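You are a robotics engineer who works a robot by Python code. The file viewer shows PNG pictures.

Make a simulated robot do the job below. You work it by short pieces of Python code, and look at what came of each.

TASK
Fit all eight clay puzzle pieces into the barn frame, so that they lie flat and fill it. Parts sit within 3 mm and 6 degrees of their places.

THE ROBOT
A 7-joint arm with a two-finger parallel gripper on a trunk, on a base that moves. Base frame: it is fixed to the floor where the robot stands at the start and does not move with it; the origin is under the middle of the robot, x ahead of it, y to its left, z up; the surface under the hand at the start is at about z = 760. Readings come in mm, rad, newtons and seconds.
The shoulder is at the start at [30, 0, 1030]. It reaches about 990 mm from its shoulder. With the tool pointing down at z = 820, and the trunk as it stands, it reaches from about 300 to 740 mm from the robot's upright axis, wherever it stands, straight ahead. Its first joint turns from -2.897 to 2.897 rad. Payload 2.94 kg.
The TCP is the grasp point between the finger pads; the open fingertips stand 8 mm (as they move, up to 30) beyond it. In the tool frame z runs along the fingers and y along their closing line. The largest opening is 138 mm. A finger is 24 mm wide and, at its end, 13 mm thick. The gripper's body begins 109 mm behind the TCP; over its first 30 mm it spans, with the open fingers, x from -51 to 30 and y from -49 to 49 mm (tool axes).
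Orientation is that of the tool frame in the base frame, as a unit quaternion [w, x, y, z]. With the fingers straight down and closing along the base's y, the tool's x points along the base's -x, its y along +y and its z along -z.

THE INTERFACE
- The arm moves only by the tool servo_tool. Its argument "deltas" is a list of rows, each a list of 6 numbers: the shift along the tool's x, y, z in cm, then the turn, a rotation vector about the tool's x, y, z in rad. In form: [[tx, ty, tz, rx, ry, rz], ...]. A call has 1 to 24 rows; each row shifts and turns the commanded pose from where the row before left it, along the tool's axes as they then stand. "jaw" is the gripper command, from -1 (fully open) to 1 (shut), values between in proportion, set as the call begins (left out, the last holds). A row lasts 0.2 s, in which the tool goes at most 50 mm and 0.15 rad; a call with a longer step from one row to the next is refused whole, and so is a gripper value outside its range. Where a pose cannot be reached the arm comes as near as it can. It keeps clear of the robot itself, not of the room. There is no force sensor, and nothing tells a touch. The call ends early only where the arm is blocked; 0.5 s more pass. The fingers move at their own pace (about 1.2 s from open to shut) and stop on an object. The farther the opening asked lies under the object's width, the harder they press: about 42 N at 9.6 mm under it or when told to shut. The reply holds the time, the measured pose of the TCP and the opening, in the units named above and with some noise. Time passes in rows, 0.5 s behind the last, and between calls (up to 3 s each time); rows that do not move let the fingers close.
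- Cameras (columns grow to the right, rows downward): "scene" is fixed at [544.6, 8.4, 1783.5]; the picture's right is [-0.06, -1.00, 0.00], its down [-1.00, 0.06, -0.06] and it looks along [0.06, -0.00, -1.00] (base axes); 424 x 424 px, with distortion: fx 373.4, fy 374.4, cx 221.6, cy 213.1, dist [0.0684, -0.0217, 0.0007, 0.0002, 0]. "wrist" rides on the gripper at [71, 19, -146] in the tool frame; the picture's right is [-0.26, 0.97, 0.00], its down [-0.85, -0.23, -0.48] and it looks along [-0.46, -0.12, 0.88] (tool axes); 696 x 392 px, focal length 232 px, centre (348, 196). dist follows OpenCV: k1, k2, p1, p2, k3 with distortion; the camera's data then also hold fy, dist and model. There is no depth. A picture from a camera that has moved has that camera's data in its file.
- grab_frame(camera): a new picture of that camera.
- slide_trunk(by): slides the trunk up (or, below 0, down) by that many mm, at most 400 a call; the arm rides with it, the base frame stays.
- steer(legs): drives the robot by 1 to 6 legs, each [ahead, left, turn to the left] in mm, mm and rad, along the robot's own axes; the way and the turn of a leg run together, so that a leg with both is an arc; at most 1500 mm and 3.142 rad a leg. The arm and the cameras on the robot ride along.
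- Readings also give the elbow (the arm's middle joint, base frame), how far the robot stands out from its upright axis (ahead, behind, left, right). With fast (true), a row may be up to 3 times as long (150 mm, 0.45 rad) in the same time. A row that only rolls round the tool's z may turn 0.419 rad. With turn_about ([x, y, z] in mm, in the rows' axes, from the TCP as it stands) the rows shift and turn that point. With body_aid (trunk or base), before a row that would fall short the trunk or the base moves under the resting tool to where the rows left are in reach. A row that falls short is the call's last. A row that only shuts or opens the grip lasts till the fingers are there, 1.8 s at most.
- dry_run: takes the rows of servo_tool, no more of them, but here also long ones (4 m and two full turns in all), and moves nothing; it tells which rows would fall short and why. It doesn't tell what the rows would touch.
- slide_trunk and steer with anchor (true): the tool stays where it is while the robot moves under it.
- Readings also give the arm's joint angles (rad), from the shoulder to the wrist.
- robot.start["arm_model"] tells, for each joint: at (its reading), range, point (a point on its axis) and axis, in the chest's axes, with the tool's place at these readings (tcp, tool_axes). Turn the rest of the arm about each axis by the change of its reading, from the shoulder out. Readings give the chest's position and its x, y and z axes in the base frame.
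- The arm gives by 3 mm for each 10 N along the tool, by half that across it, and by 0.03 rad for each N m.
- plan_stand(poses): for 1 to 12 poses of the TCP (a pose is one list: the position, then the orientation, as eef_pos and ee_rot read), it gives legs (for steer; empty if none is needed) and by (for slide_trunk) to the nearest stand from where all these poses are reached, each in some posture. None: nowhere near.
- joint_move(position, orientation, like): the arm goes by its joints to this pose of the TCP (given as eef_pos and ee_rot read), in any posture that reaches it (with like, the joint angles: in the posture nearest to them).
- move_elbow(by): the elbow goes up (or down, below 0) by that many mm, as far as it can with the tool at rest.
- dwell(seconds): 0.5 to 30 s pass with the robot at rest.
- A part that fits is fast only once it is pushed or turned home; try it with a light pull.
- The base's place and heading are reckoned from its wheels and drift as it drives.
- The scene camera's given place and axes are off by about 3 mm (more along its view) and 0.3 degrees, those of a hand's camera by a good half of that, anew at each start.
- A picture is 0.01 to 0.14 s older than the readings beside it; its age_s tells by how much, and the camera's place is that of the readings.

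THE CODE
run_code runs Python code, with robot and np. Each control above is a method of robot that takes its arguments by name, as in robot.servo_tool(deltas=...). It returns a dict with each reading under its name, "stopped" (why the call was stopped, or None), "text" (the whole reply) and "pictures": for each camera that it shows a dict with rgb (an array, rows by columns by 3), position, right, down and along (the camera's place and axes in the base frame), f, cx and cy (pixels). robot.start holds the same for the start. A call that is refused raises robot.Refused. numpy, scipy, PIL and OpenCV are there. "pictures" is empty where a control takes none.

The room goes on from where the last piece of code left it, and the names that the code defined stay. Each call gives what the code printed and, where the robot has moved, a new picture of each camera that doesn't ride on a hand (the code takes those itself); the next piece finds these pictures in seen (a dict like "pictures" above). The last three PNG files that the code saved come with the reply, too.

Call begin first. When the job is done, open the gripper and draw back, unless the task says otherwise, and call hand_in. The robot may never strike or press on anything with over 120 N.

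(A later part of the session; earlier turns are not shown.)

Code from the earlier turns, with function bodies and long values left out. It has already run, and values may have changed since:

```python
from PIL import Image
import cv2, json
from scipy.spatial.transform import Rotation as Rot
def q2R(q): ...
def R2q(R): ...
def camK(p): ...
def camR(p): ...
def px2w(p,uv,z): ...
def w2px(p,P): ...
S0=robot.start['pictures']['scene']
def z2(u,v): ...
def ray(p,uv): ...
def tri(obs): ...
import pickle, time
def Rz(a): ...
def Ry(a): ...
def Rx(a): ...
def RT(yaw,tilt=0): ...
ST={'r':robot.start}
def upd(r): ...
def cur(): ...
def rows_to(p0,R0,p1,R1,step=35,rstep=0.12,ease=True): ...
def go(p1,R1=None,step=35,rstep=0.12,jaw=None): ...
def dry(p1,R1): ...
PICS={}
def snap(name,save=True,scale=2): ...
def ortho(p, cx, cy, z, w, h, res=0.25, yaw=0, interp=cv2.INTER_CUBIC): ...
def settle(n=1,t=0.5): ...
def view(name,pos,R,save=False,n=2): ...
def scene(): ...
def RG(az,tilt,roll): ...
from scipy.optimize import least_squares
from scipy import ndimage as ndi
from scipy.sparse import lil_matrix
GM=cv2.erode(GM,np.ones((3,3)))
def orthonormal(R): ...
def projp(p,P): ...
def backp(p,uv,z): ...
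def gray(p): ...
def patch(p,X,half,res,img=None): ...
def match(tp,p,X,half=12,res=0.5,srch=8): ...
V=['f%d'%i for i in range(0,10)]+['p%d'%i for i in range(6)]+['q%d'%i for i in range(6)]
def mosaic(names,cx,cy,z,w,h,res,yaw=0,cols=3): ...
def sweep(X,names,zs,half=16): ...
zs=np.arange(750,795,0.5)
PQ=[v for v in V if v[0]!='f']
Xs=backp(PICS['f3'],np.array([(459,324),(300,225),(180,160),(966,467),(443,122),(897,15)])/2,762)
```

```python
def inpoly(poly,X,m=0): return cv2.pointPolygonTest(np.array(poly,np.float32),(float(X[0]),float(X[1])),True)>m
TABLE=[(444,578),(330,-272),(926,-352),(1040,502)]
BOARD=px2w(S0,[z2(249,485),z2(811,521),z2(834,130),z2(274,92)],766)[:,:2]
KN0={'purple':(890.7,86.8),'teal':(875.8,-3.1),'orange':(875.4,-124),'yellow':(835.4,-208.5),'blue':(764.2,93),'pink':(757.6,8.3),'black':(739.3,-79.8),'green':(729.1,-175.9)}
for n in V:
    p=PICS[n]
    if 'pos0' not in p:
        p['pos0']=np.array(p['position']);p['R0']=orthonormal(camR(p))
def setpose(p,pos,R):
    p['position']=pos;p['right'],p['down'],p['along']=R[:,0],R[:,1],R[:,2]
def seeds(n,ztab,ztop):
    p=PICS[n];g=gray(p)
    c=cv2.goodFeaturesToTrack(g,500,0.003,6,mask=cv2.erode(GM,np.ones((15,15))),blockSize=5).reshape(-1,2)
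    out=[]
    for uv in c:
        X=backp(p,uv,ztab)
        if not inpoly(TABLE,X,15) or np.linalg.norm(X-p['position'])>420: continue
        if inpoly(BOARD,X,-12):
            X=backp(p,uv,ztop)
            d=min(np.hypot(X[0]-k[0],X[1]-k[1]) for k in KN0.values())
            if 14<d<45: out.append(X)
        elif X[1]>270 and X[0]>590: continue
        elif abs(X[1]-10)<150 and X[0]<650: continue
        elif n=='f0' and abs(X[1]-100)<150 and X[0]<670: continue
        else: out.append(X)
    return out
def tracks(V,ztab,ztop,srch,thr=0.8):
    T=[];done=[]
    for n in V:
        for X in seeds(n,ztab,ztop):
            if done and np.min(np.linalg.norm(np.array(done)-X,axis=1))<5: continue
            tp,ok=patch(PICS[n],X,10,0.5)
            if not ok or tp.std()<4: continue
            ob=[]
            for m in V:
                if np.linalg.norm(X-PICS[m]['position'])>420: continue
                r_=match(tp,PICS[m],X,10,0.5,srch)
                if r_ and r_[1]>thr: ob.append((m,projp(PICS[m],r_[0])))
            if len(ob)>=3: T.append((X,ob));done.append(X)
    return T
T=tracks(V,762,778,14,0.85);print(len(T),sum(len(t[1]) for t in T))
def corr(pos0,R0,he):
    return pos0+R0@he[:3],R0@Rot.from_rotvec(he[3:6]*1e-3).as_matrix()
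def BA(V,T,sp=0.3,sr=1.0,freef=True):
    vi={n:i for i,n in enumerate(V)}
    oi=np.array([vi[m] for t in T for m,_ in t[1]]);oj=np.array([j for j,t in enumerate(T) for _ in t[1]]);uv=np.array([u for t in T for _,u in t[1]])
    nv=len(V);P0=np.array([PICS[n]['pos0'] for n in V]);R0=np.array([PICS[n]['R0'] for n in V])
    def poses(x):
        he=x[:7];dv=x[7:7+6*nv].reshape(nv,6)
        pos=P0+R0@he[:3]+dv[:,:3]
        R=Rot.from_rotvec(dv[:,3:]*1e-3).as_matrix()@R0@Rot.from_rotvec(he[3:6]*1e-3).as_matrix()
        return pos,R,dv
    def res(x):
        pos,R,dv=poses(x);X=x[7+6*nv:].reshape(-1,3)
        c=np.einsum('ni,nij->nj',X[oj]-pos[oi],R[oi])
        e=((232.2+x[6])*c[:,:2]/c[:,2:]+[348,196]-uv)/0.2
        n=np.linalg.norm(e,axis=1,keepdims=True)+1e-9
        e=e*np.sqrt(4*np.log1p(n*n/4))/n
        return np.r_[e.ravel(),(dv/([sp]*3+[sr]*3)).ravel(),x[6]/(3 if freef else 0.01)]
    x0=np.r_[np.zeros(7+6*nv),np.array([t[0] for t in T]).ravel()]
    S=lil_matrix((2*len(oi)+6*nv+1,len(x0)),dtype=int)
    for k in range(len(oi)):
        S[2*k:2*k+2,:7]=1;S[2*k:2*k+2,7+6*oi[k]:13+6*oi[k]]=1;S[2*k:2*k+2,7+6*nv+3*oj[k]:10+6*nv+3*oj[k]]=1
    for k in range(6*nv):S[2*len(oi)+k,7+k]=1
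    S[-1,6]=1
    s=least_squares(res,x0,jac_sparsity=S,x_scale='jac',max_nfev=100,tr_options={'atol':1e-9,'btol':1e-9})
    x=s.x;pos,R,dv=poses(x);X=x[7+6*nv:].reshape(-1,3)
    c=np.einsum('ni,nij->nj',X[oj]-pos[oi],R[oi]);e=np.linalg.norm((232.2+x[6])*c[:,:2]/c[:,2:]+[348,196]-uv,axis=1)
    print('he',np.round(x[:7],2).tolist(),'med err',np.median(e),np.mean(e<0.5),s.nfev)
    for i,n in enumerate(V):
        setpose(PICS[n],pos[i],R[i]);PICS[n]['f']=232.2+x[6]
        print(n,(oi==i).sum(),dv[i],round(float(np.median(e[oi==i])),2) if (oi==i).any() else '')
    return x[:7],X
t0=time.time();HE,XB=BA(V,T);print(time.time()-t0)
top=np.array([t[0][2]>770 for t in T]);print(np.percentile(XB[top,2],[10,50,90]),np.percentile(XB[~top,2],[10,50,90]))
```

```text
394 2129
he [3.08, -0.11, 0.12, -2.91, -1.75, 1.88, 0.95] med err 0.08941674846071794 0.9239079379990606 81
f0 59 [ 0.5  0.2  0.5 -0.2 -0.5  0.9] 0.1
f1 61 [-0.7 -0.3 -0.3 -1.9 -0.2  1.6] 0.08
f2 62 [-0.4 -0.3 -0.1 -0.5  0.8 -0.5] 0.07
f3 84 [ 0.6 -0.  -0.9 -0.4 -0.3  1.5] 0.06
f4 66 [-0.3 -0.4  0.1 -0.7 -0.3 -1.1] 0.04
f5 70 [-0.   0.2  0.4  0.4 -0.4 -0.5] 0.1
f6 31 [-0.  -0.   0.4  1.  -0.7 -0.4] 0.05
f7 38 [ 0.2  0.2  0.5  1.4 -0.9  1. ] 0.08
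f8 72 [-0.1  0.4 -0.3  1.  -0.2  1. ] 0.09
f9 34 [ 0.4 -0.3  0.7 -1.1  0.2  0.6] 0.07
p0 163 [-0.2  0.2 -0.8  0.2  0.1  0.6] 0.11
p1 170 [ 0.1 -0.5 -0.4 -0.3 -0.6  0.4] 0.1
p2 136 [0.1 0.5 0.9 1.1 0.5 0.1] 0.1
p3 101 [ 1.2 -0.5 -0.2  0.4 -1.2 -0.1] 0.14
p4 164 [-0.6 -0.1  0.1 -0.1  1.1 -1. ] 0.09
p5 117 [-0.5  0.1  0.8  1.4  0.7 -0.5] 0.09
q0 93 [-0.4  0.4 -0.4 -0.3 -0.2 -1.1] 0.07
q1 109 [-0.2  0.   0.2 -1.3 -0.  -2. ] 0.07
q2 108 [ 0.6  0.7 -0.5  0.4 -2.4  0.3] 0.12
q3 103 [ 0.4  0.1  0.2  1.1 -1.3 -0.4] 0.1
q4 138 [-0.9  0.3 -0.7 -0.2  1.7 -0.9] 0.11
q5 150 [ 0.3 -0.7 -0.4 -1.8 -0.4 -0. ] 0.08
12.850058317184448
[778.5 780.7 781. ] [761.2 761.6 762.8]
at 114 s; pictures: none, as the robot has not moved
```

```python
T=tracks(V,761.6,780.7,3,0.88);print(len(T),sum(len(t[1]) for t in T))
HE,XB=BA(V,T,sp=0.5,sr=1.2)
top=np.array([t[0][2]>770 for t in T]);print(np.percentile(XB[top,2],[10,30,50,70,90]),np.percentile(XB[~top,2],[10,30,50,70,90]))
for m in (top,~top):
    Xm=XB[m];Xm=Xm[np.abs(Xm[:,2]-np.median(Xm[:,2]))<1]
    print(np.round(np.linalg.lstsq(np.c_[(Xm[:,0]-650)/100,Xm[:,1]/100,np.ones(len(Xm))],Xm[:,2],rcond=None)[0],2).tolist())
def omask(p,cx,cy,z,w,h,res,yaw=0):
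    q=dict(p);q['rgb']=p.get('mask',GM);return ortho(q,cx,cy,z,w,h,res,yaw,cv2.INTER_NEAREST)
def composite(names,cx,cy,z,w,h,res,yaw=0,maxd=300):
    st=[]
    for n in names:
        p=PICS[n]
        if np.linalg.norm(p['position']-[cx,cy,z])>maxd: continue
        o=ortho(p,cx,cy,z,w,h,res,yaw).astype(np.float32);m=omask(p,cx,cy,z,w,h,res,yaw)
        o[m==0]=np.nan;st.append(o)
    import warnings
    with warnings.catch_warnings():
        warnings.simplefilter('ignore');return np.nan_to_num(np.nanmedian(st,0)).astype(np.uint8)
ZT=780.7
def grid(o,cols): 
    o=list(o)
    while len(o)%cols:o.append(0*o[0])
    return np.vstack([np.hstack(o[i:i+cols]) for i in range(0,len(o),cols)])
CO={k:composite(PQ,v[0],v[1],ZT,112,112,0.2) for k,v in KN0.items()}
ks=list(KN0)
Image.fromarray(grid([CO[k] for k in ks[:4]],2)).save('c1.png');Image.fromarray(grid([CO[k] for k in ks[4:]],2)).save('c2.png')
```

```text
256 1487
he [3.08, -0.13, 0.28, -2.82, -1.67, 1.82, 0.88] med err 0.07769419267096371 0.9771351714862139 24
f0 38 [ 0.4  0.2  0.5 -0.2 -0.5  1. ] 0.09
f1 46 [-0.8 -0.4 -0.4 -1.8 -0.4  1.8] 0.06
f2 55 [-0.6 -0.4 -0.1 -0.2  0.4 -0.3] 0.07
f3 61 [ 0.7 -0.  -0.9 -0.5  0.   1.5] 0.05
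f4 52 [-0.2 -0.5  0.2 -0.6 -0.  -1. ] 0.04
f5 49 [-0.1  0.2  0.5  0.3 -0.1 -0.6] 0.09
f6 22 [-0.1 -0.   0.5  0.9 -0.8 -0.4] 0.06
f7 20 [ 0.3  0.3  0.6  1.2 -0.4  1. ] 0.09
f8 51 [ 0.   0.6 -0.4  0.4  0.1  0.8] 0.09
f9 38 [ 0.4 -0.5  0.8 -0.7  0.1  0.5] 0.06
p0 115 [-0.3  0.2 -0.9  0.1 -0.1  0.7] 0.11
p1 115 [ 0.1 -0.6 -0.4 -0.1 -0.6  0.5] 0.09
p2 100 [ 0.1  0.5  0.9  1.   0.7 -0.2] 0.08
p3 73 [ 1.3 -0.6 -0.2  0.7 -0.8 -0.2] 0.09
p4 101 [-0.7 -0.1  0.1 -0.1  1.  -1.2] 0.07
p5 78 [-0.4  0.1  0.8  1.3  0.7 -0.5] 0.08
q0 67 [-0.4  0.5 -0.4 -0.6 -0.3 -0.9] 0.07
q1 65 [-0.2 -0.   0.2 -1.  -0.  -1.9] 0.07
q2 72 [ 0.7  0.7 -0.5  0.4 -2.   0.3] 0.09
q3 67 [ 0.4  0.2  0.2  0.8 -1.2 -0.4] 0.08
q4 91 [-1.   0.2 -0.7  0.2  1.6 -1. ] 0.09
q5 111 [ 0.4 -0.7 -0.4 -1.8 -0.2 -0. ] 0.09
[779.9 780.4 780.5 780.6 780.9] [761.2 761.4 761.5 761.6 762. ]
[0.12, -0.06, 780.3]
[0.1, -0.1, 761.55]
at 114 s; pictures: c1.png, c2.png
```

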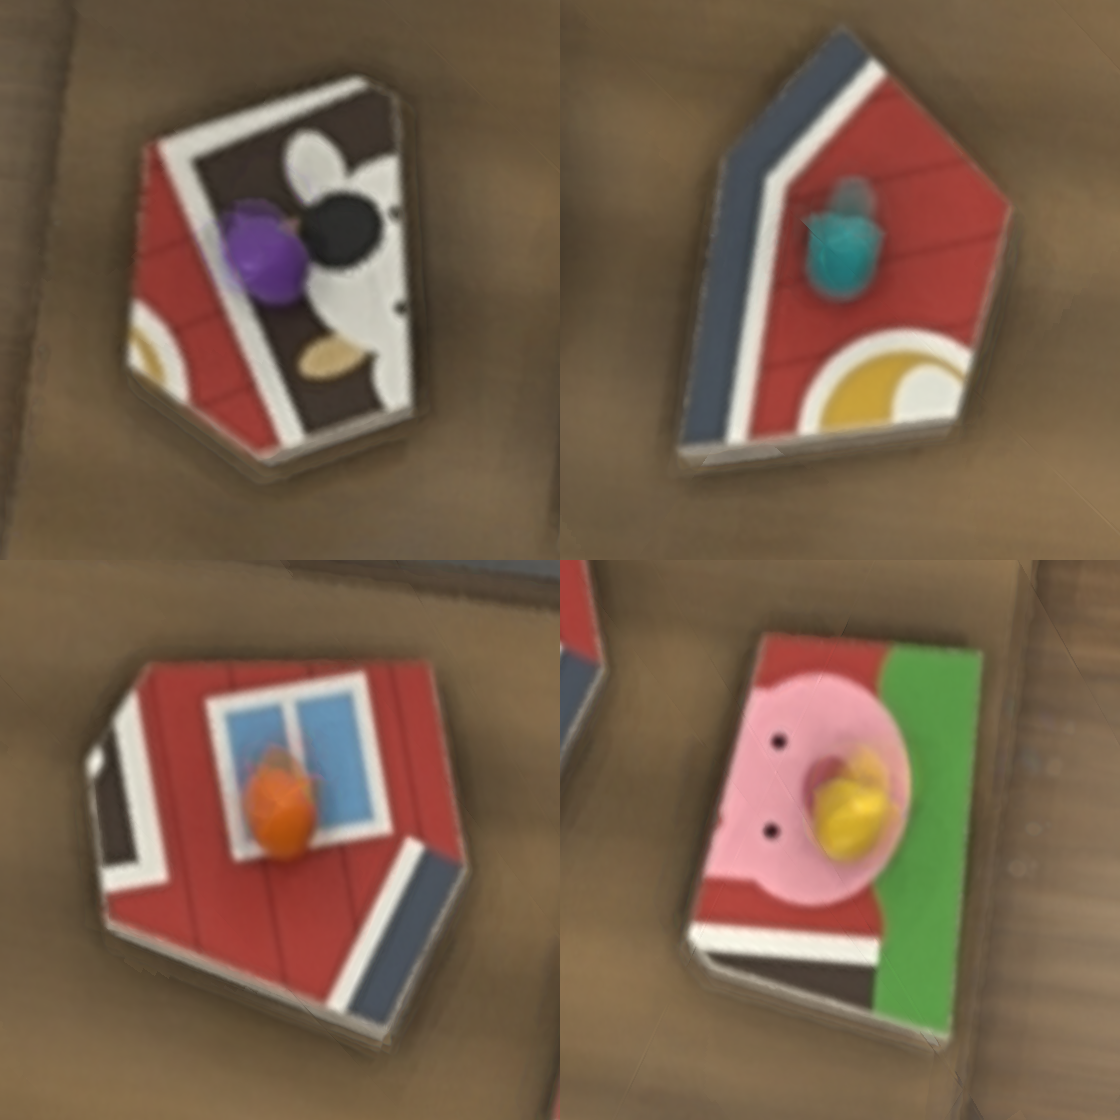

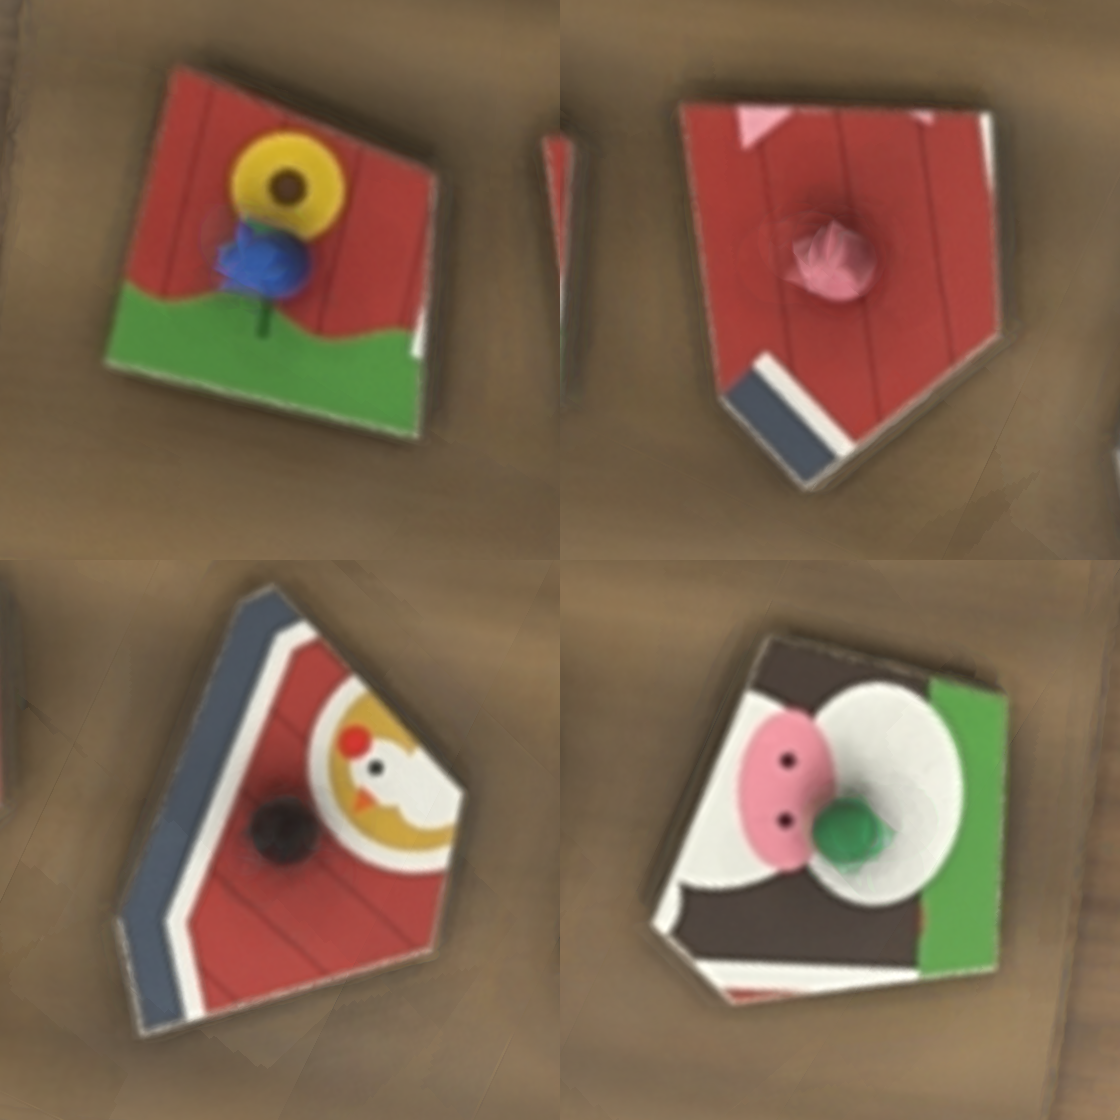

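```python
FV=['f%d'%i for i in range(1,10)]
RP={'purple':[(146,143),(360,73),(400,95),(413,410),(262,463),(127,364)],
'teal':[(281,25),(451,206),(397,420),(120,448),(162,162)],
'orange':[(149,103),(430,102),(466,310),(383,472),(107,362),(86,199)],
'yellow':[(204,73),(423,93),(388,480),(148,402),(129,379)],
'blue':[(176,65),(437,174),(418,438),(105,363)],
'pink':[(119,102),(431,112),(441,336),(246,490),(160,400)],
'black':[(272,24),(464,232),(434,390),(141,476),(117,360),(240,42)],
'green':[(210,75),(448,133),(436,410),(172,445),(92,364)]}
PW={k:np.array([(KN0[k][0]-(v-279.5)*.2,KN0[k][1]-(u-279.5)*.2) for u,v in RP[k]])[::-1] for k in RP}
def area(P): return 0.5*np.sum(P[:,0]*np.roll(P[:,1],-1)-P[:,1]*np.roll(P[:,0],-1))
for k in PW: print(k,round(area(PW[k])),np.linalg.norm(np.roll(PW[k],-1,0)-PW[k],axis=1))
print(tri([(PICS['f3'],(442/2-.25,122/2-.25)),(PICS['f9'],(728/2-.25,437/2-.25))]))
print(tri([(PICS['f3'],(897/2-.25,14/2-.25)),(PICS['f9'],(360/2-.25,263/2-.25)),(PICS['f2'],(948/2-.25,111/2-.25))]))
print(tri([(PICS['f3'],(394/2-.25,94/2-.25)),(PICS['f9'],(737/2-.25,464/2-.25))]))
Image.fromarray(composite(FV,510,12,780,270,260,0.25)).save('c1.png')
Image.fromarray(mosaic(['f3','f4','f5','f6','f7','f8','f9','f1','f2'],510,12,780,270,260,0.6)).save('c2.png')
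```

```text
purple 3487 [33.5 32.  63.1  9.1 45.  44.4]
teal 3742 [57.8 55.7 44.1 49.7 36.3]
orange 4308 [32.9 59.4 36.4 42.2 56.2 23. ]
yellow 3526 [ 6.  50.5 77.7 44.  63. ]
blue 3391 [64.4 52.9 56.6 61.3]
pink 3739 [24.9 49.7 44.8 62.4 60.2]
black 3835 [68.2 23.7 61.1 32.2 56.6  7.3]
green 3913 [22.8 53.3 55.5 49.  62.4]
(array([428.3, -91.9, 780.5]), [0.3858921403307934, 0.2806031434822666])
(array([410. , 109.4, 784. ]), [0.9344480521458811, 0.3735680933205314, 0.8251640495045401])
(array([ 415.8, -108.5,  780.7]), [0.4776109127763947, 0.3185159344757283])
at 114 s; pictures: c1.png, c2.png
```

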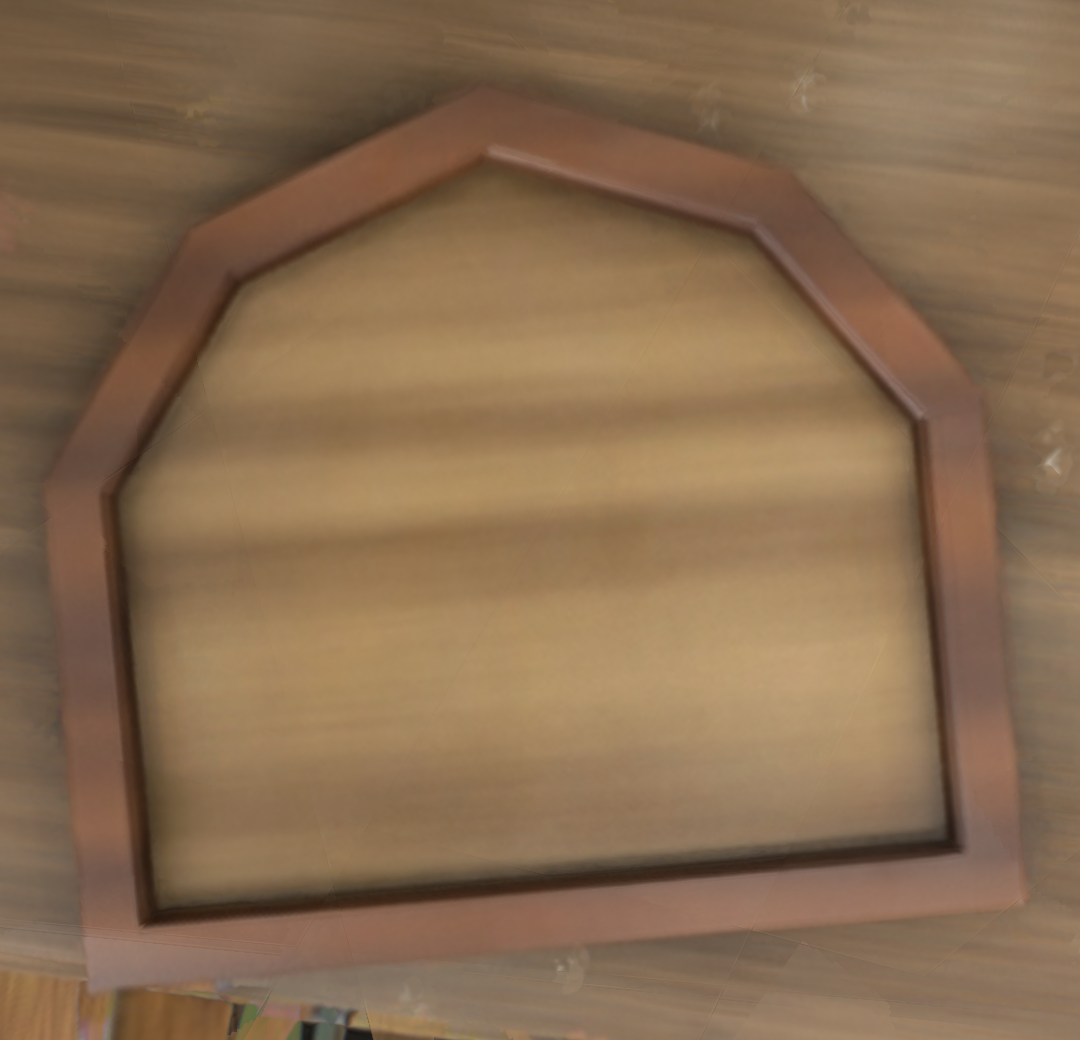

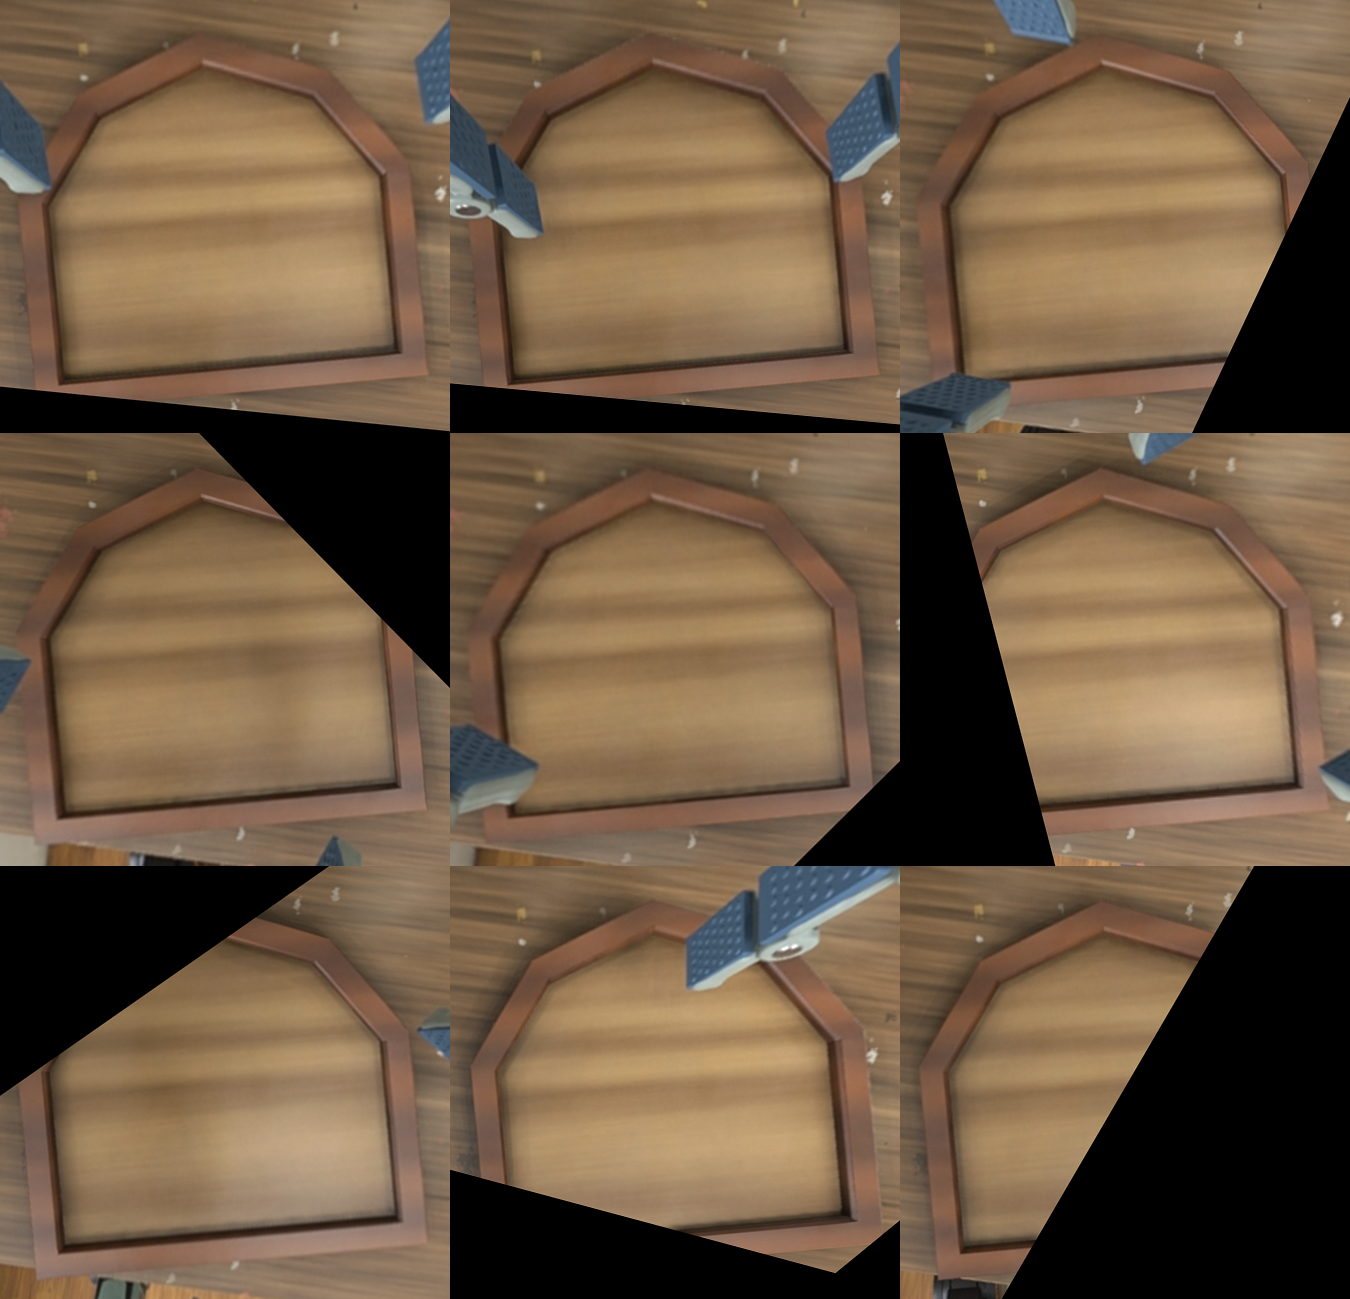

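```python
FW=np.array([(510-(v-519.5)*.25,12-(u-539.5)*.25) for u,v in [(141,925),(963,851),(926,415),(756,222),(487,146),(229,272),(102,492)]])
print(FW,area(FW),sum(area(P) for P in PW.values()))
def profile(p,A,B,z,half=6,res=0.1,t0=0.12,t1=0.88,mask=None):
    A=np.array(A,float);B=np.array(B,float);L=np.linalg.norm(B-A);d=(B-A)/L;n=np.array([d[1],-d[0]]) # outward for CCW
    ts=np.arange(t0*L,t1*L,0.4);ss=np.arange(-half,half+1e-6,res)
    P=A+ts[:,None,None]*d+ss[None,:,None]*n
    m=projp(p,np.concatenate([P,np.full(P.shape[:2]+(1,),z)],-1)).astype(np.float32)
    ok=cv2.remap(p.get('mask',GM) if mask is None else mask,m[...,0],m[...,1],cv2.INTER_NEAREST).min(1)>0
    if ok.sum()<0.5*len(ts) or ok.sum()<4: return None
    xy=[m[ok,:,1],m[ok,:,0]]
    if 'sp' not in p: p['sp']=[ndi.spline_filter(p['rgb'][...,c].astype(float)) for c in range(3)]
    im=np.stack([ndi.map_coordinates(p['sp'][c],xy,prefilter=False,mode='nearest') for c in range(3)],-1)
    mid=A+ts[ok].mean()*d
    slope=((p['position'][:2]-mid)@n)/(p['position'][2]-z)   # >0 camera on the outer side
    return ss,im.mean(0),slope,mid,n
from PIL import ImageDraw
def prof_img(items,W=440):
    rows=[]
    for lab,pr in sorted(items,key=lambda t:t[1][2]):
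        im=cv2.resize(np.clip(pr[1]*1.3,0,255).astype(np.uint8)[None],(W,22),interpolation=cv2.INTER_LINEAR)
        n=int(pr[0][-1])
        for s_ in range(-n,n+1): im[:3 if s_ else 8,min(W-1,int((s_-pr[0][0])/(pr[0][-1]-pr[0][0])*W))]=(0,255,255)
        cv2.putText(im,'%s %.2f'%(lab,pr[2]),(2,17),0,0.45,(255,255,255),1);rows.append(im)
    return np.vstack(rows)
ims=[]
AV=FV+PQ
for i in range(7):
    it=[(n,profile(PICS[n],FW[i],FW[(i+1)%7],780.5,10)) for n in AV]
    it=[t for t in it if t[1] is not None and abs(t[1][2])<1.2]
    a=prof_img(it);ims.append(np.vstack([a,np.zeros((22*15-len(a),440,3),np.uint8)]))
Image.fromarray(grid(ims,3)).save('c1.png')
```

```text
[[408.6 111.6]
 [427.1 -93.9]
 [536.1 -84.6]
 [584.4 -42.1]
 [603.4  25.1]
 [571.9  89.6]
 [516.9 121.4]] 33004.34375 29941.420000000035
at 114 s; pictures: c1.png
```

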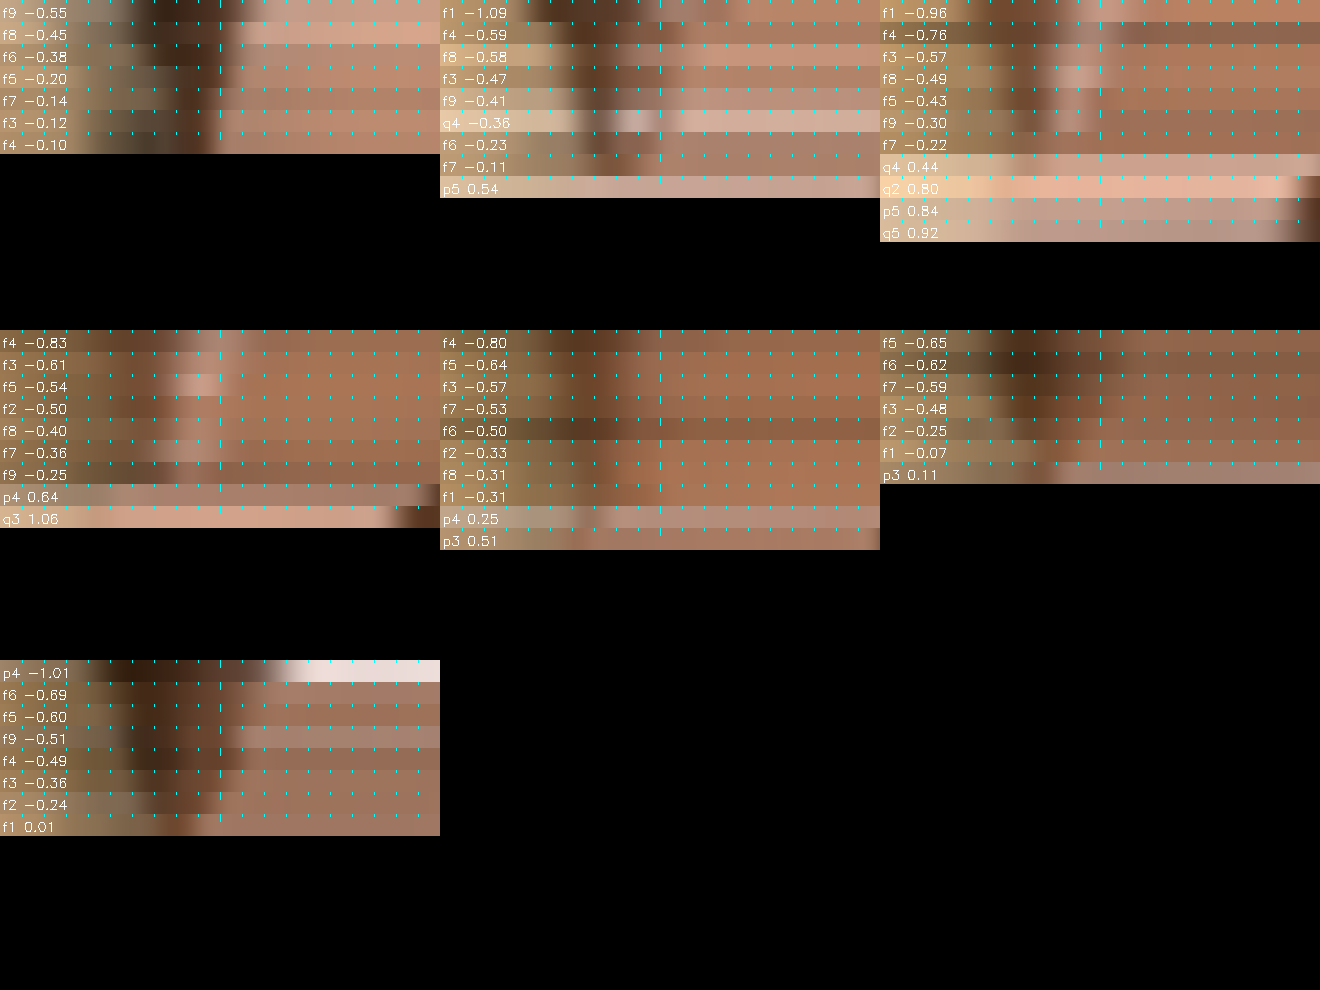

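```python
def sweep2(X,names,zs,half=40,hp=12):
    out=[]
    for z in zs:
        ps=[patch(PICS[n],[X[0],X[1],z],half,0.5) for n in names]
        ps=[ndi.gaussian_filter(np.log(a+1),1.5)-ndi.gaussian_filter(np.log(a+1),hp) for a,ok in ps if ok]
        ps=[(a-a.mean())/a.std() for a in ps]
        out.append(np.mean(np.mean(ps,0)**2))
    return float(zs[int(np.argmax(out))]),round(float(max(out)),2),len(ps)
zs=np.arange(760,790,0.25)
for X in [(540,10),(520,60),(520,-30),(490,10),(555,20),(470,50)]: print('floor',X,sweep2(X,FV,zs,hp=6))
for X in [(820,40),(810,-60),(800,-130),(825,90)]: print('board',X,sweep2(X,PQ,zs,half=24,hp=6))
def peaks(pr,lo,hi,sign=1,ch=None):
    ss,im=pr[:2];g=np.gradient(ndi.gaussian_filter1d(im.mean(1) if ch is None else im@ch,2))*sign
    m=(ss>=lo)&(ss<=hi);i=np.argmax(np.where(m,g,-1e9));return ss[i],g[i]*10
for i in range(7):
    it=[(n,profile(PICS[n],FW[i],FW[(i+1)%7],784.5,10)) for n in AV]
    it=sorted([t for t in it if t[1] is not None and -1.2<t[1][2]<0.15],key=lambda t:t[1][2])
    print(i,[(n,round(float(pr[2]),2),round(float(peaks(pr,-9,-2.5,-1,np.array([0,1,0]))[0]),1),round(float(peaks(pr,-1.8,1,1,np.array([1,0,0]))[0]),1)) for n,pr in it])
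ims=[]
for i in range(7):
    it=[(n,profile(PICS[n],FW[i],FW[(i+1)%7],784.5,18)) for n in AV]
    it=[t for t in it if t[1] is not None and abs(t[1][2])<1.2]
    a=prof_img(it,660);ims.append(np.vstack([a,np.zeros((22*12-len(a),660,3),np.uint8)]))
Image.fromarray(grid(ims,2)).save('c1.png')
```

```text
floor (540, 10) (777.0, 0.97, 7)
floor (520, 60) (777.0, 0.97, 9)
floor (520, -30) (777.0, 0.97, 8)
floor (490, 10) (777.0, 0.91, 8)
floor (555, 20) (777.25, 0.95, 7)
floor (470, 50) (777.0, 0.93, 7)
board (820, 40) (771.5, 0.88, 8)
board (810, -60) (771.75, 0.94, 7)
board (800, -130) (771.75, 0.94, 8)
board (825, 90) (771.5, 0.87, 7)
0 [('f9', -0.56, -6.1, -1.0), ('f8', -0.46, -5.8, -1.1), ('f6', -0.38, -4.9, -1.1), ('f5', -0.21, -3.3, -0.4), ('f7', -0.14, -2.9, -0.7), ('f3', -0.12, -6.6, -0.7), ('f4', -0.1, -6.2, -0.7)]
1 [('f1', -1.11, -2.6, -1.1), ('f4', -0.6, -6.9, -1.5), ('f8', -0.59, -6.7, -1.2), ('f3', -0.48, -6.1, -1.4), ('f9', -0.42, -5.5, -1.1), ('q4', -0.37, -5.1, -0.7), ('f6', -0.23, -4.3, -1.1), ('f7', -0.11, -3.7, -1.5)]
2 [('f1', -0.98, -8.9, -0.8), ('f4', -0.77, -2.5, -0.6), ('f3', -0.58, -7.0, -0.2), ('f8', -0.5, -6.4, -0.1), ('f5', -0.44, -6.1, -1.1), ('f9', -0.3, -5.1, -0.2), ('f7', -0.22, -5.2, -0.3)]
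3 [('f4', -0.85, -2.5, -0.1), ('f3', -0.62, -7.5, 0.7), ('f5', -0.55, -2.5, -0.0), ('f2', -0.51, -6.8, 0.8), ('f8', -0.4, -5.8, 1.0), ('f7', -0.37, -6.9, 1.0), ('f9', -0.25, -7.7, 0.8)]
4 [('f4', -0.82, -8.4, -0.9), ('f5', -0.65, -7.5, -1.3), ('f3', -0.58, -6.8, -1.7), ('f7', -0.53, -6.8, -1.7), ('f6', -0.51, -6.5, -1.3), ('f2', -0.34, -5.5, -1.7), ('f8', -0.32, -5.0, -1.5), ('f1', -0.31, -5.1, -1.4)]
5 [('f5', -0.66, -7.6, -1.7), ('f6', -0.63, -7.4, -1.7), ('f7', -0.6, -7.2, -1.7), ('f2', -0.25, -4.9, -1.7), ('f1', -0.07, -3.4, -1.5), ('p3', 0.12, -3.0, -1.5)]
6 [('p4', -1.02, -8.9, -1.3), ('f6', -0.7, -7.6, -1.6), ('f5', -0.61, -6.9, -1.5), ('f9', -0.52, -6.4, -1.3), ('f4', -0.5, -6.1, -1.1), ('f3', -0.37, -5.3, -1.2), ('f2', -0.24, -4.4, -1.4), ('f1', 0.01, -2.7, -1.1)]
at 114 s; pictures: c1.png
```

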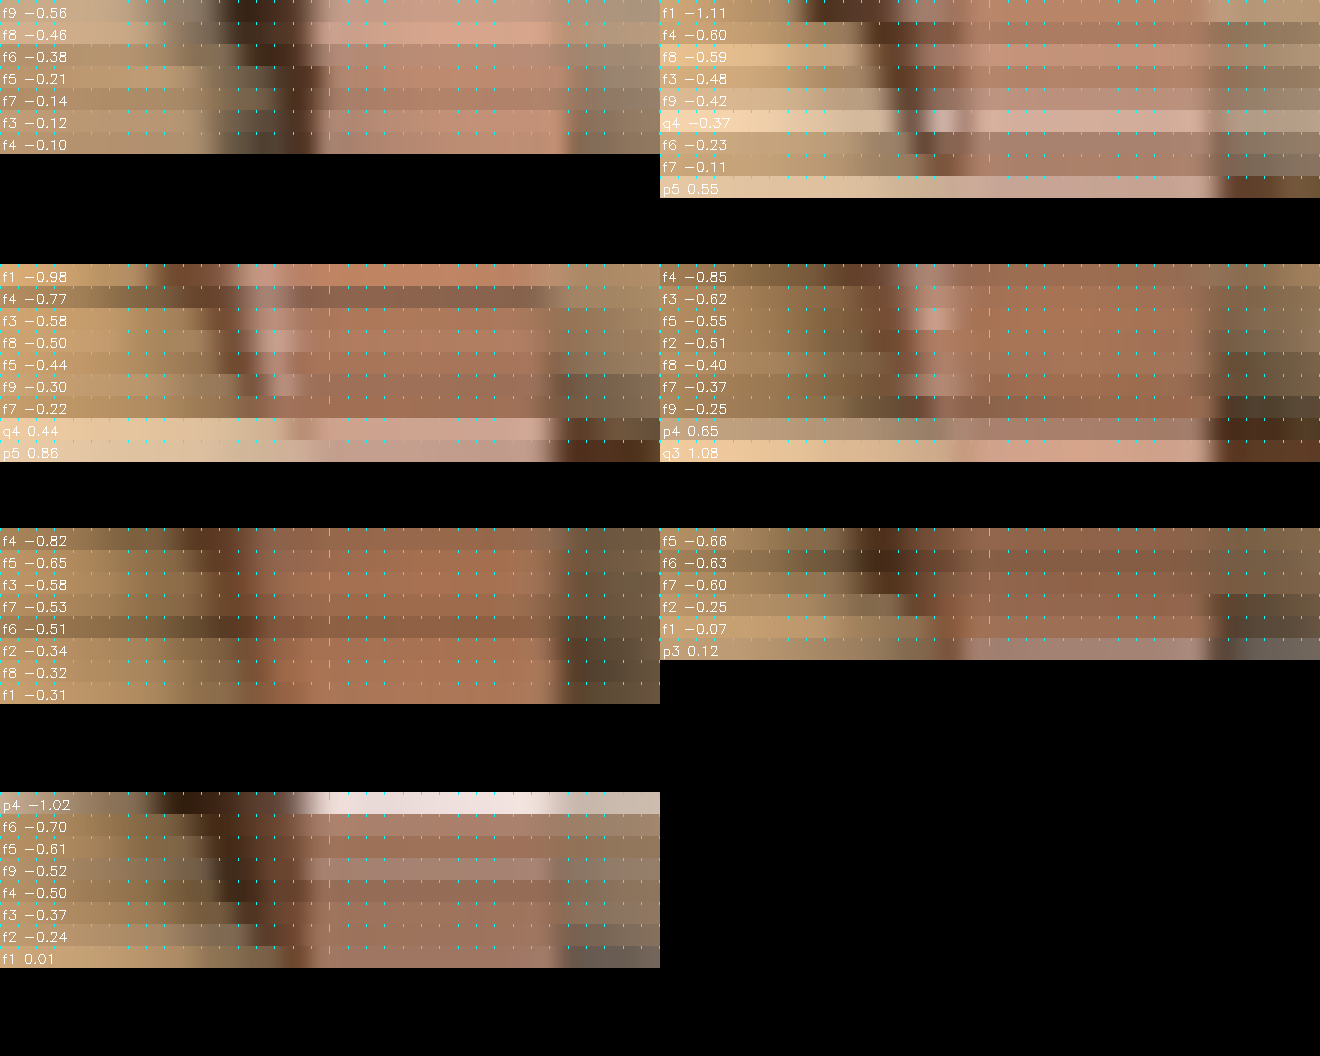

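```python
ZF=777.0;ZR=784.6;ZB=771.7;ZT=780.5
def lines_to_poly(Ls):
    out=[]
    for i in range(len(Ls)):
        (n0,c0),(n1,c1)=Ls[i-1],Ls[i];out.append(np.linalg.solve([n0,n1],[c0,c1]))
    return np.array(out)
def poly_lines(P):
    out=[]
    for i in range(len(P)):
        d=P[(i+1)%len(P)]-P[i];d=d/np.linalg.norm(d);n=np.array([d[1],-d[0]]);out.append((n,n@P[i]))
    return out
def offset(P,o): return lines_to_poly([(n,c+o) for n,c in poly_lines(P)])
def barn(g):
    a,h1,b,h2,h3=g  # frame coords: x up the barn, y left
    return np.array([(0,a),(0,-a),(h1,-a),(h2,-b),(h3,0),(h2,b),(h1,a)],float)
def R2(a): return Rz(a)[:2,:2]
def tf(P,pose): return np.asarray(P)@R2(pose[2]).T+np.array(pose[:2])
def subpk(ss,g,lo,hi):
    m=(ss>=lo)&(ss<=hi);i=np.argmax(np.where(m,g,-1e9))
    if not(m[max(i-1,0)] and m[min(i+1,len(m)-1)]) or i==0 or i==len(m)-1: return None
    return ss[i]+(ss[1]-ss[0])*0.5*(g[i-1]-g[i+1])/(g[i-1]-2*g[i]+g[i+1]),g[i]/(ss[1]-ss[0])
def frame_obs(names,FI):
    FO=offset(FI,15);ob=[]
    for n in names:
        p=PICS[n] if isinstance(n,str) else n
        for i in range(7):
            for t0,t1 in ((.08,.36),(.36,.64),(.64,.92)):
                pr=profile(p,FO[i],FO[(i+1)%7],ZR,3.5,0.1,t0,t1)
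                if pr is not None and abs(pr[2])<1.0:
                    g=np.linalg.norm(np.gradient(ndi.gaussian_filter1d(pr[1],2,axis=0),axis=0),axis=1)
                    k=subpk(pr[0],g,-1.8,1.8)
                    if k and k[1]>8: ob.append((0,i,pr[3]+k[0]*pr[4],pr[2],pr[4]))
                pr=profile(p,FI[i],FI[(i+1)%7],ZF,3.5,0.1,t0,t1)
                if pr is not None and -1<pr[2]<-0.25:
                    g=-np.gradient(ndi.gaussian_filter1d(pr[1][:,1],2))
                    k=subpk(pr[0],g,-1.5,1.5)
                    if k and k[1]>8: ob.append((1,i,pr[3]+k[0]*pr[4],pr[2],pr[4]))
    return ob
FI=offset(FW,-2.6)
for it in range(2):
    ob=frame_obs(AV,FI)
    def res(x):
        L=poly_lines(tf(barn(x[3:8]),x[:3]))
        return np.array([L[i][0]@X-L[i][1]-(x[8]-x[9]*s if k==0 else 0) for k,i,X,s,n in ob])
    s=least_squares(res,[420,9,5.1,100,106,66,157,180,15,0],loss='soft_l1',f_scale=0.15)
    FP=s.x[:3].copy();FG=s.x[3:8].copy();RW=s.x[8];FI=tf(barn(FG),FP)
    e=res(s.x);print(np.round(s.x,2).tolist(),len(ob),np.median(np.abs(e)))
for k in (0,1): print([round(float(np.median([e[j] for j,o in enumerate(ob) if o[0]==k and o[1]==i])),2) for i in range(7)])
print(area(FI))
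ims=[]
for k in ('blue','green'):
  P=PW[k]
  for i in range(4):
    it=[(n,profile(PICS[n],P[i],P[(i+1)%len(P)],ZT,5)) for n in PQ+['f5','f2']]
    it=[t for t in it if t[1] is not None and abs(t[1][2])<1.0]
    a=prof_img(it,330);ims.append(np.vstack([a,np.zeros((22*14-len(a),330,3),np.uint8)]))
Image.fromarray(grid(ims,4)).save('c1.png')
```

```text
[420.0, 8.82, 5.27, 100.62, 105.94, 64.46, 156.23, 181.28, 14.97, -0.29] 249 0.13397358381551605
[419.99, 8.82, 5.27, 100.62, 105.95, 64.46, 156.23, 181.3, 14.96, -0.29] 249 0.13856241320060292
[0.18, -0.23, 0.04, -0.06, 0.15, -0.06, -0.07]
[-0.2, 0.08, 0.04, -0.1, -0.07, -0.04, 0.08]
31237.967622573742
at 114 s; pictures: c1.png
```

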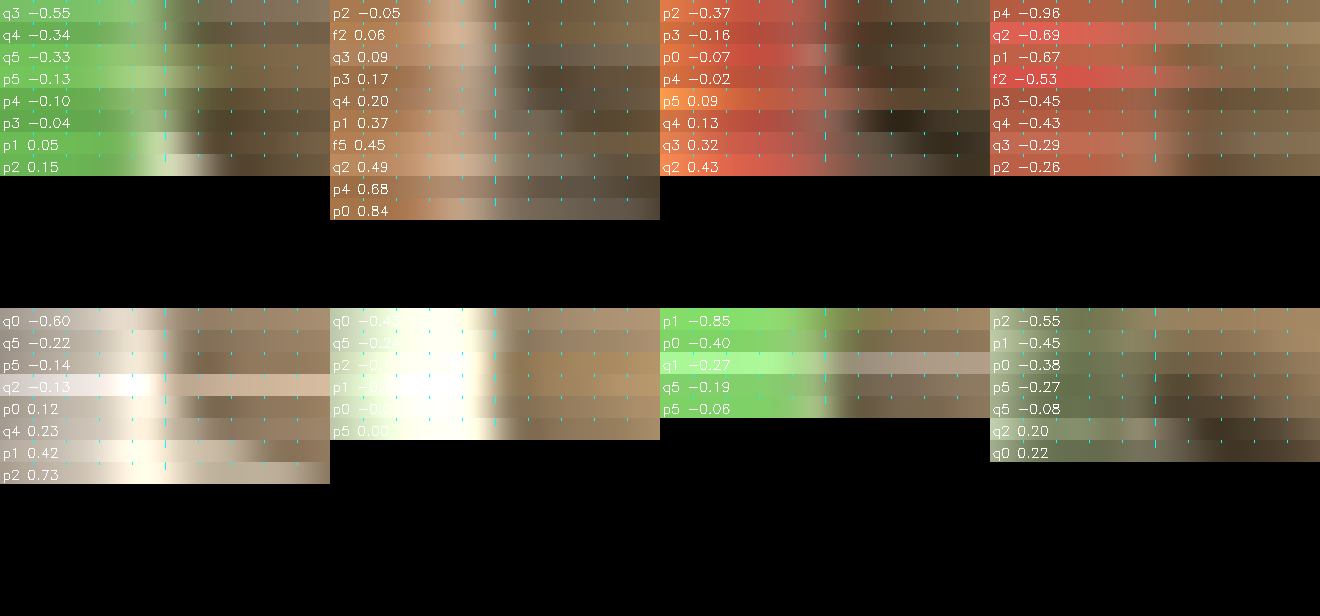

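```python
def refine_piece(P,names,z=ZT):
    Ls=[];P=np.array(P);st=[]
    for i in range(len(P)):
        A,B=P[i],P[(i+1)%len(P)];L=np.linalg.norm(B-A);n0,c0=poly_lines(P)[i];d=(B-A)/L
        ns=max(1,int(L/7));pts=[]
        for j in range(ns):
            a,b=(0.06+.88*j/ns,0.06+.88*(j+1)/ns) if L>12 else (.25,.75)
            for n in names:
                pr=profile(PICS[n],A,B,z,3,0.1,a,b)
                if pr is None or not(-0.9<pr[2]<0.02) or np.linalg.norm(PICS[n]['position'][:2]-A)>200: continue
                sm=ndi.gaussian_filter1d(pr[1],2,axis=0);G=np.gradient(sm,axis=0)
                dc=sm[15:20].mean(0)-sm[42:48].mean(0)
                if np.linalg.norm(dc)>60: g=-G@dc/np.linalg.norm(dc);off=0.0;w=1
                else: g=-G@np.array([.4,.55,.7]);off=-0.3;w=.5
                k=subpk(pr[0],g,-1.3,1.5)
                if k and k[1]>10: pts.append(((pr[3]-(A+B)/2)@d,k[0]+off,w))
        if len(pts)<2: Ls.append((n0,c0));st.append(None);continue
        pts=np.array(pts)
        s=least_squares(lambda x:np.r_[(x[0]+x[1]*pts[:,0]/30-pts[:,1])*pts[:,2],x[1]*0.15],[0,0],loss='soft_l1',f_scale=.15)
        A2=A+n0*(s.x[0]-s.x[1]*L/60);B2=B+n0*(s.x[0]+s.x[1]*L/60)
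        d=(B2-A2)/np.linalg.norm(B2-A2);n=np.array([d[1],-d[0]]);Ls.append((n,n@A2));st.append((len(pts),round(float(s.x[0]),2),round(float(s.x[1]),2)))
    return lines_to_poly(Ls),st
PW2={}
for k in PW:
    PW2[k],st=refine_piece(PW[k],PQ+['f5','f2']);print(k,st)
def centroid(P):
    c=P[:,0]*np.roll(P[:,1],-1)-P[:,1]*np.roll(P[:,0],-1)
    return ((P+np.roll(P,-1,0))*c[:,None]).sum(0)/(3*c.sum())
C0={k:centroid(PW2[k]) for k in PW2};PL={k:PW2[k]-C0[k] for k in PW2}
G0={'blue':[28,70,13.5],'green':[31,5,-87.5],'yellow':[25,-64,-84.8],'pink':[80,-68,172],'orange':[88,65,170.5],'purple':[88,-2,-110],'teal':[140,-38,-102.5],'black':[140,35,-50]}
def render(G,res=0.25):
    W,H=int(220/res),int(200/res);out=np.zeros((H,W,3),np.uint8)
    uu,vv=np.meshgrid(np.arange(W),np.arange(H));X=np.stack([190-vv*res,110-uu*res],-1)
    topx=lambda P:np.stack([(110-P[:,1])/res,(190-P[:,0])/res],1)
    for k,g in G.items():
        w=(X-g[:2])@R2(g[2])+C0[k]
        im=cv2.remap(CO[k],(279.5-(w[...,1]-KN0[k][1])/.2).astype(np.float32),(279.5-(w[...,0]-KN0[k][0])/.2).astype(np.float32),cv2.INTER_LINEAR)
        m=np.zeros((H,W),np.uint8);cv2.fillPoly(m,[np.round(topx(tf(PL[k],g))*16).astype(np.int32)],1,shift=4);out[m>0]=im[m>0]
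    cv2.polylines(out,[np.round(topx(barn(FG))*16).astype(np.int32)],True,(0,255,255),1,shift=4)
    return out
Image.fromarray(render({k:np.array(v) for k,v in G0.items()})).save('c1.png')
```

```text
purple [(12, -0.06, 0.41), None, (9, -0.68, -0.31), (3, -0.46, -0.0), (17, -0.23, 0.34), (14, 0.11, -0.04)]
teal [(23, 0.2, 0.14), (5, 0.12, -0.98), (19, -0.02, 0.58), (35, 0.53, -0.26), (15, 0.64, -0.06)]
orange [(11, 0.33, 0.37), (16, 0.3, -0.22), (15, 0.26, -0.47), (31, 0.46, -0.08), (27, 0.36, -0.23), (12, 0.16, -0.49)]
yellow [None, (14, 0.42, -0.41), (44, 0.19, -0.14), (18, 0.35, -0.1), (24, 0.31, 0.28)]
blue [(27, 0.26, 0.01), (7, -0.3, -0.15), (25, 0.27, 0.02), (36, 0.43, -0.16)]
pink [(18, 0.03, 0.2), (23, -0.24, -0.1), (25, -0.1, -0.03), (49, -0.02, -0.08), (57, 0.3, 0.12)]
black [(30, 0.18, -0.15), (14, 0.05, -0.27), (53, 0.17, 0.05), (15, -0.37, -0.13), (40, -0.01, 0.29), (7, 0.22, -0.0)]
green [(12, -0.07, -0.47), (40, -0.19, 0.29), (34, 0.17, -0.07), (15, -0.25, 0.36), (24, 0.38, -0.25)]
at 114 s; pictures: c1.png
```

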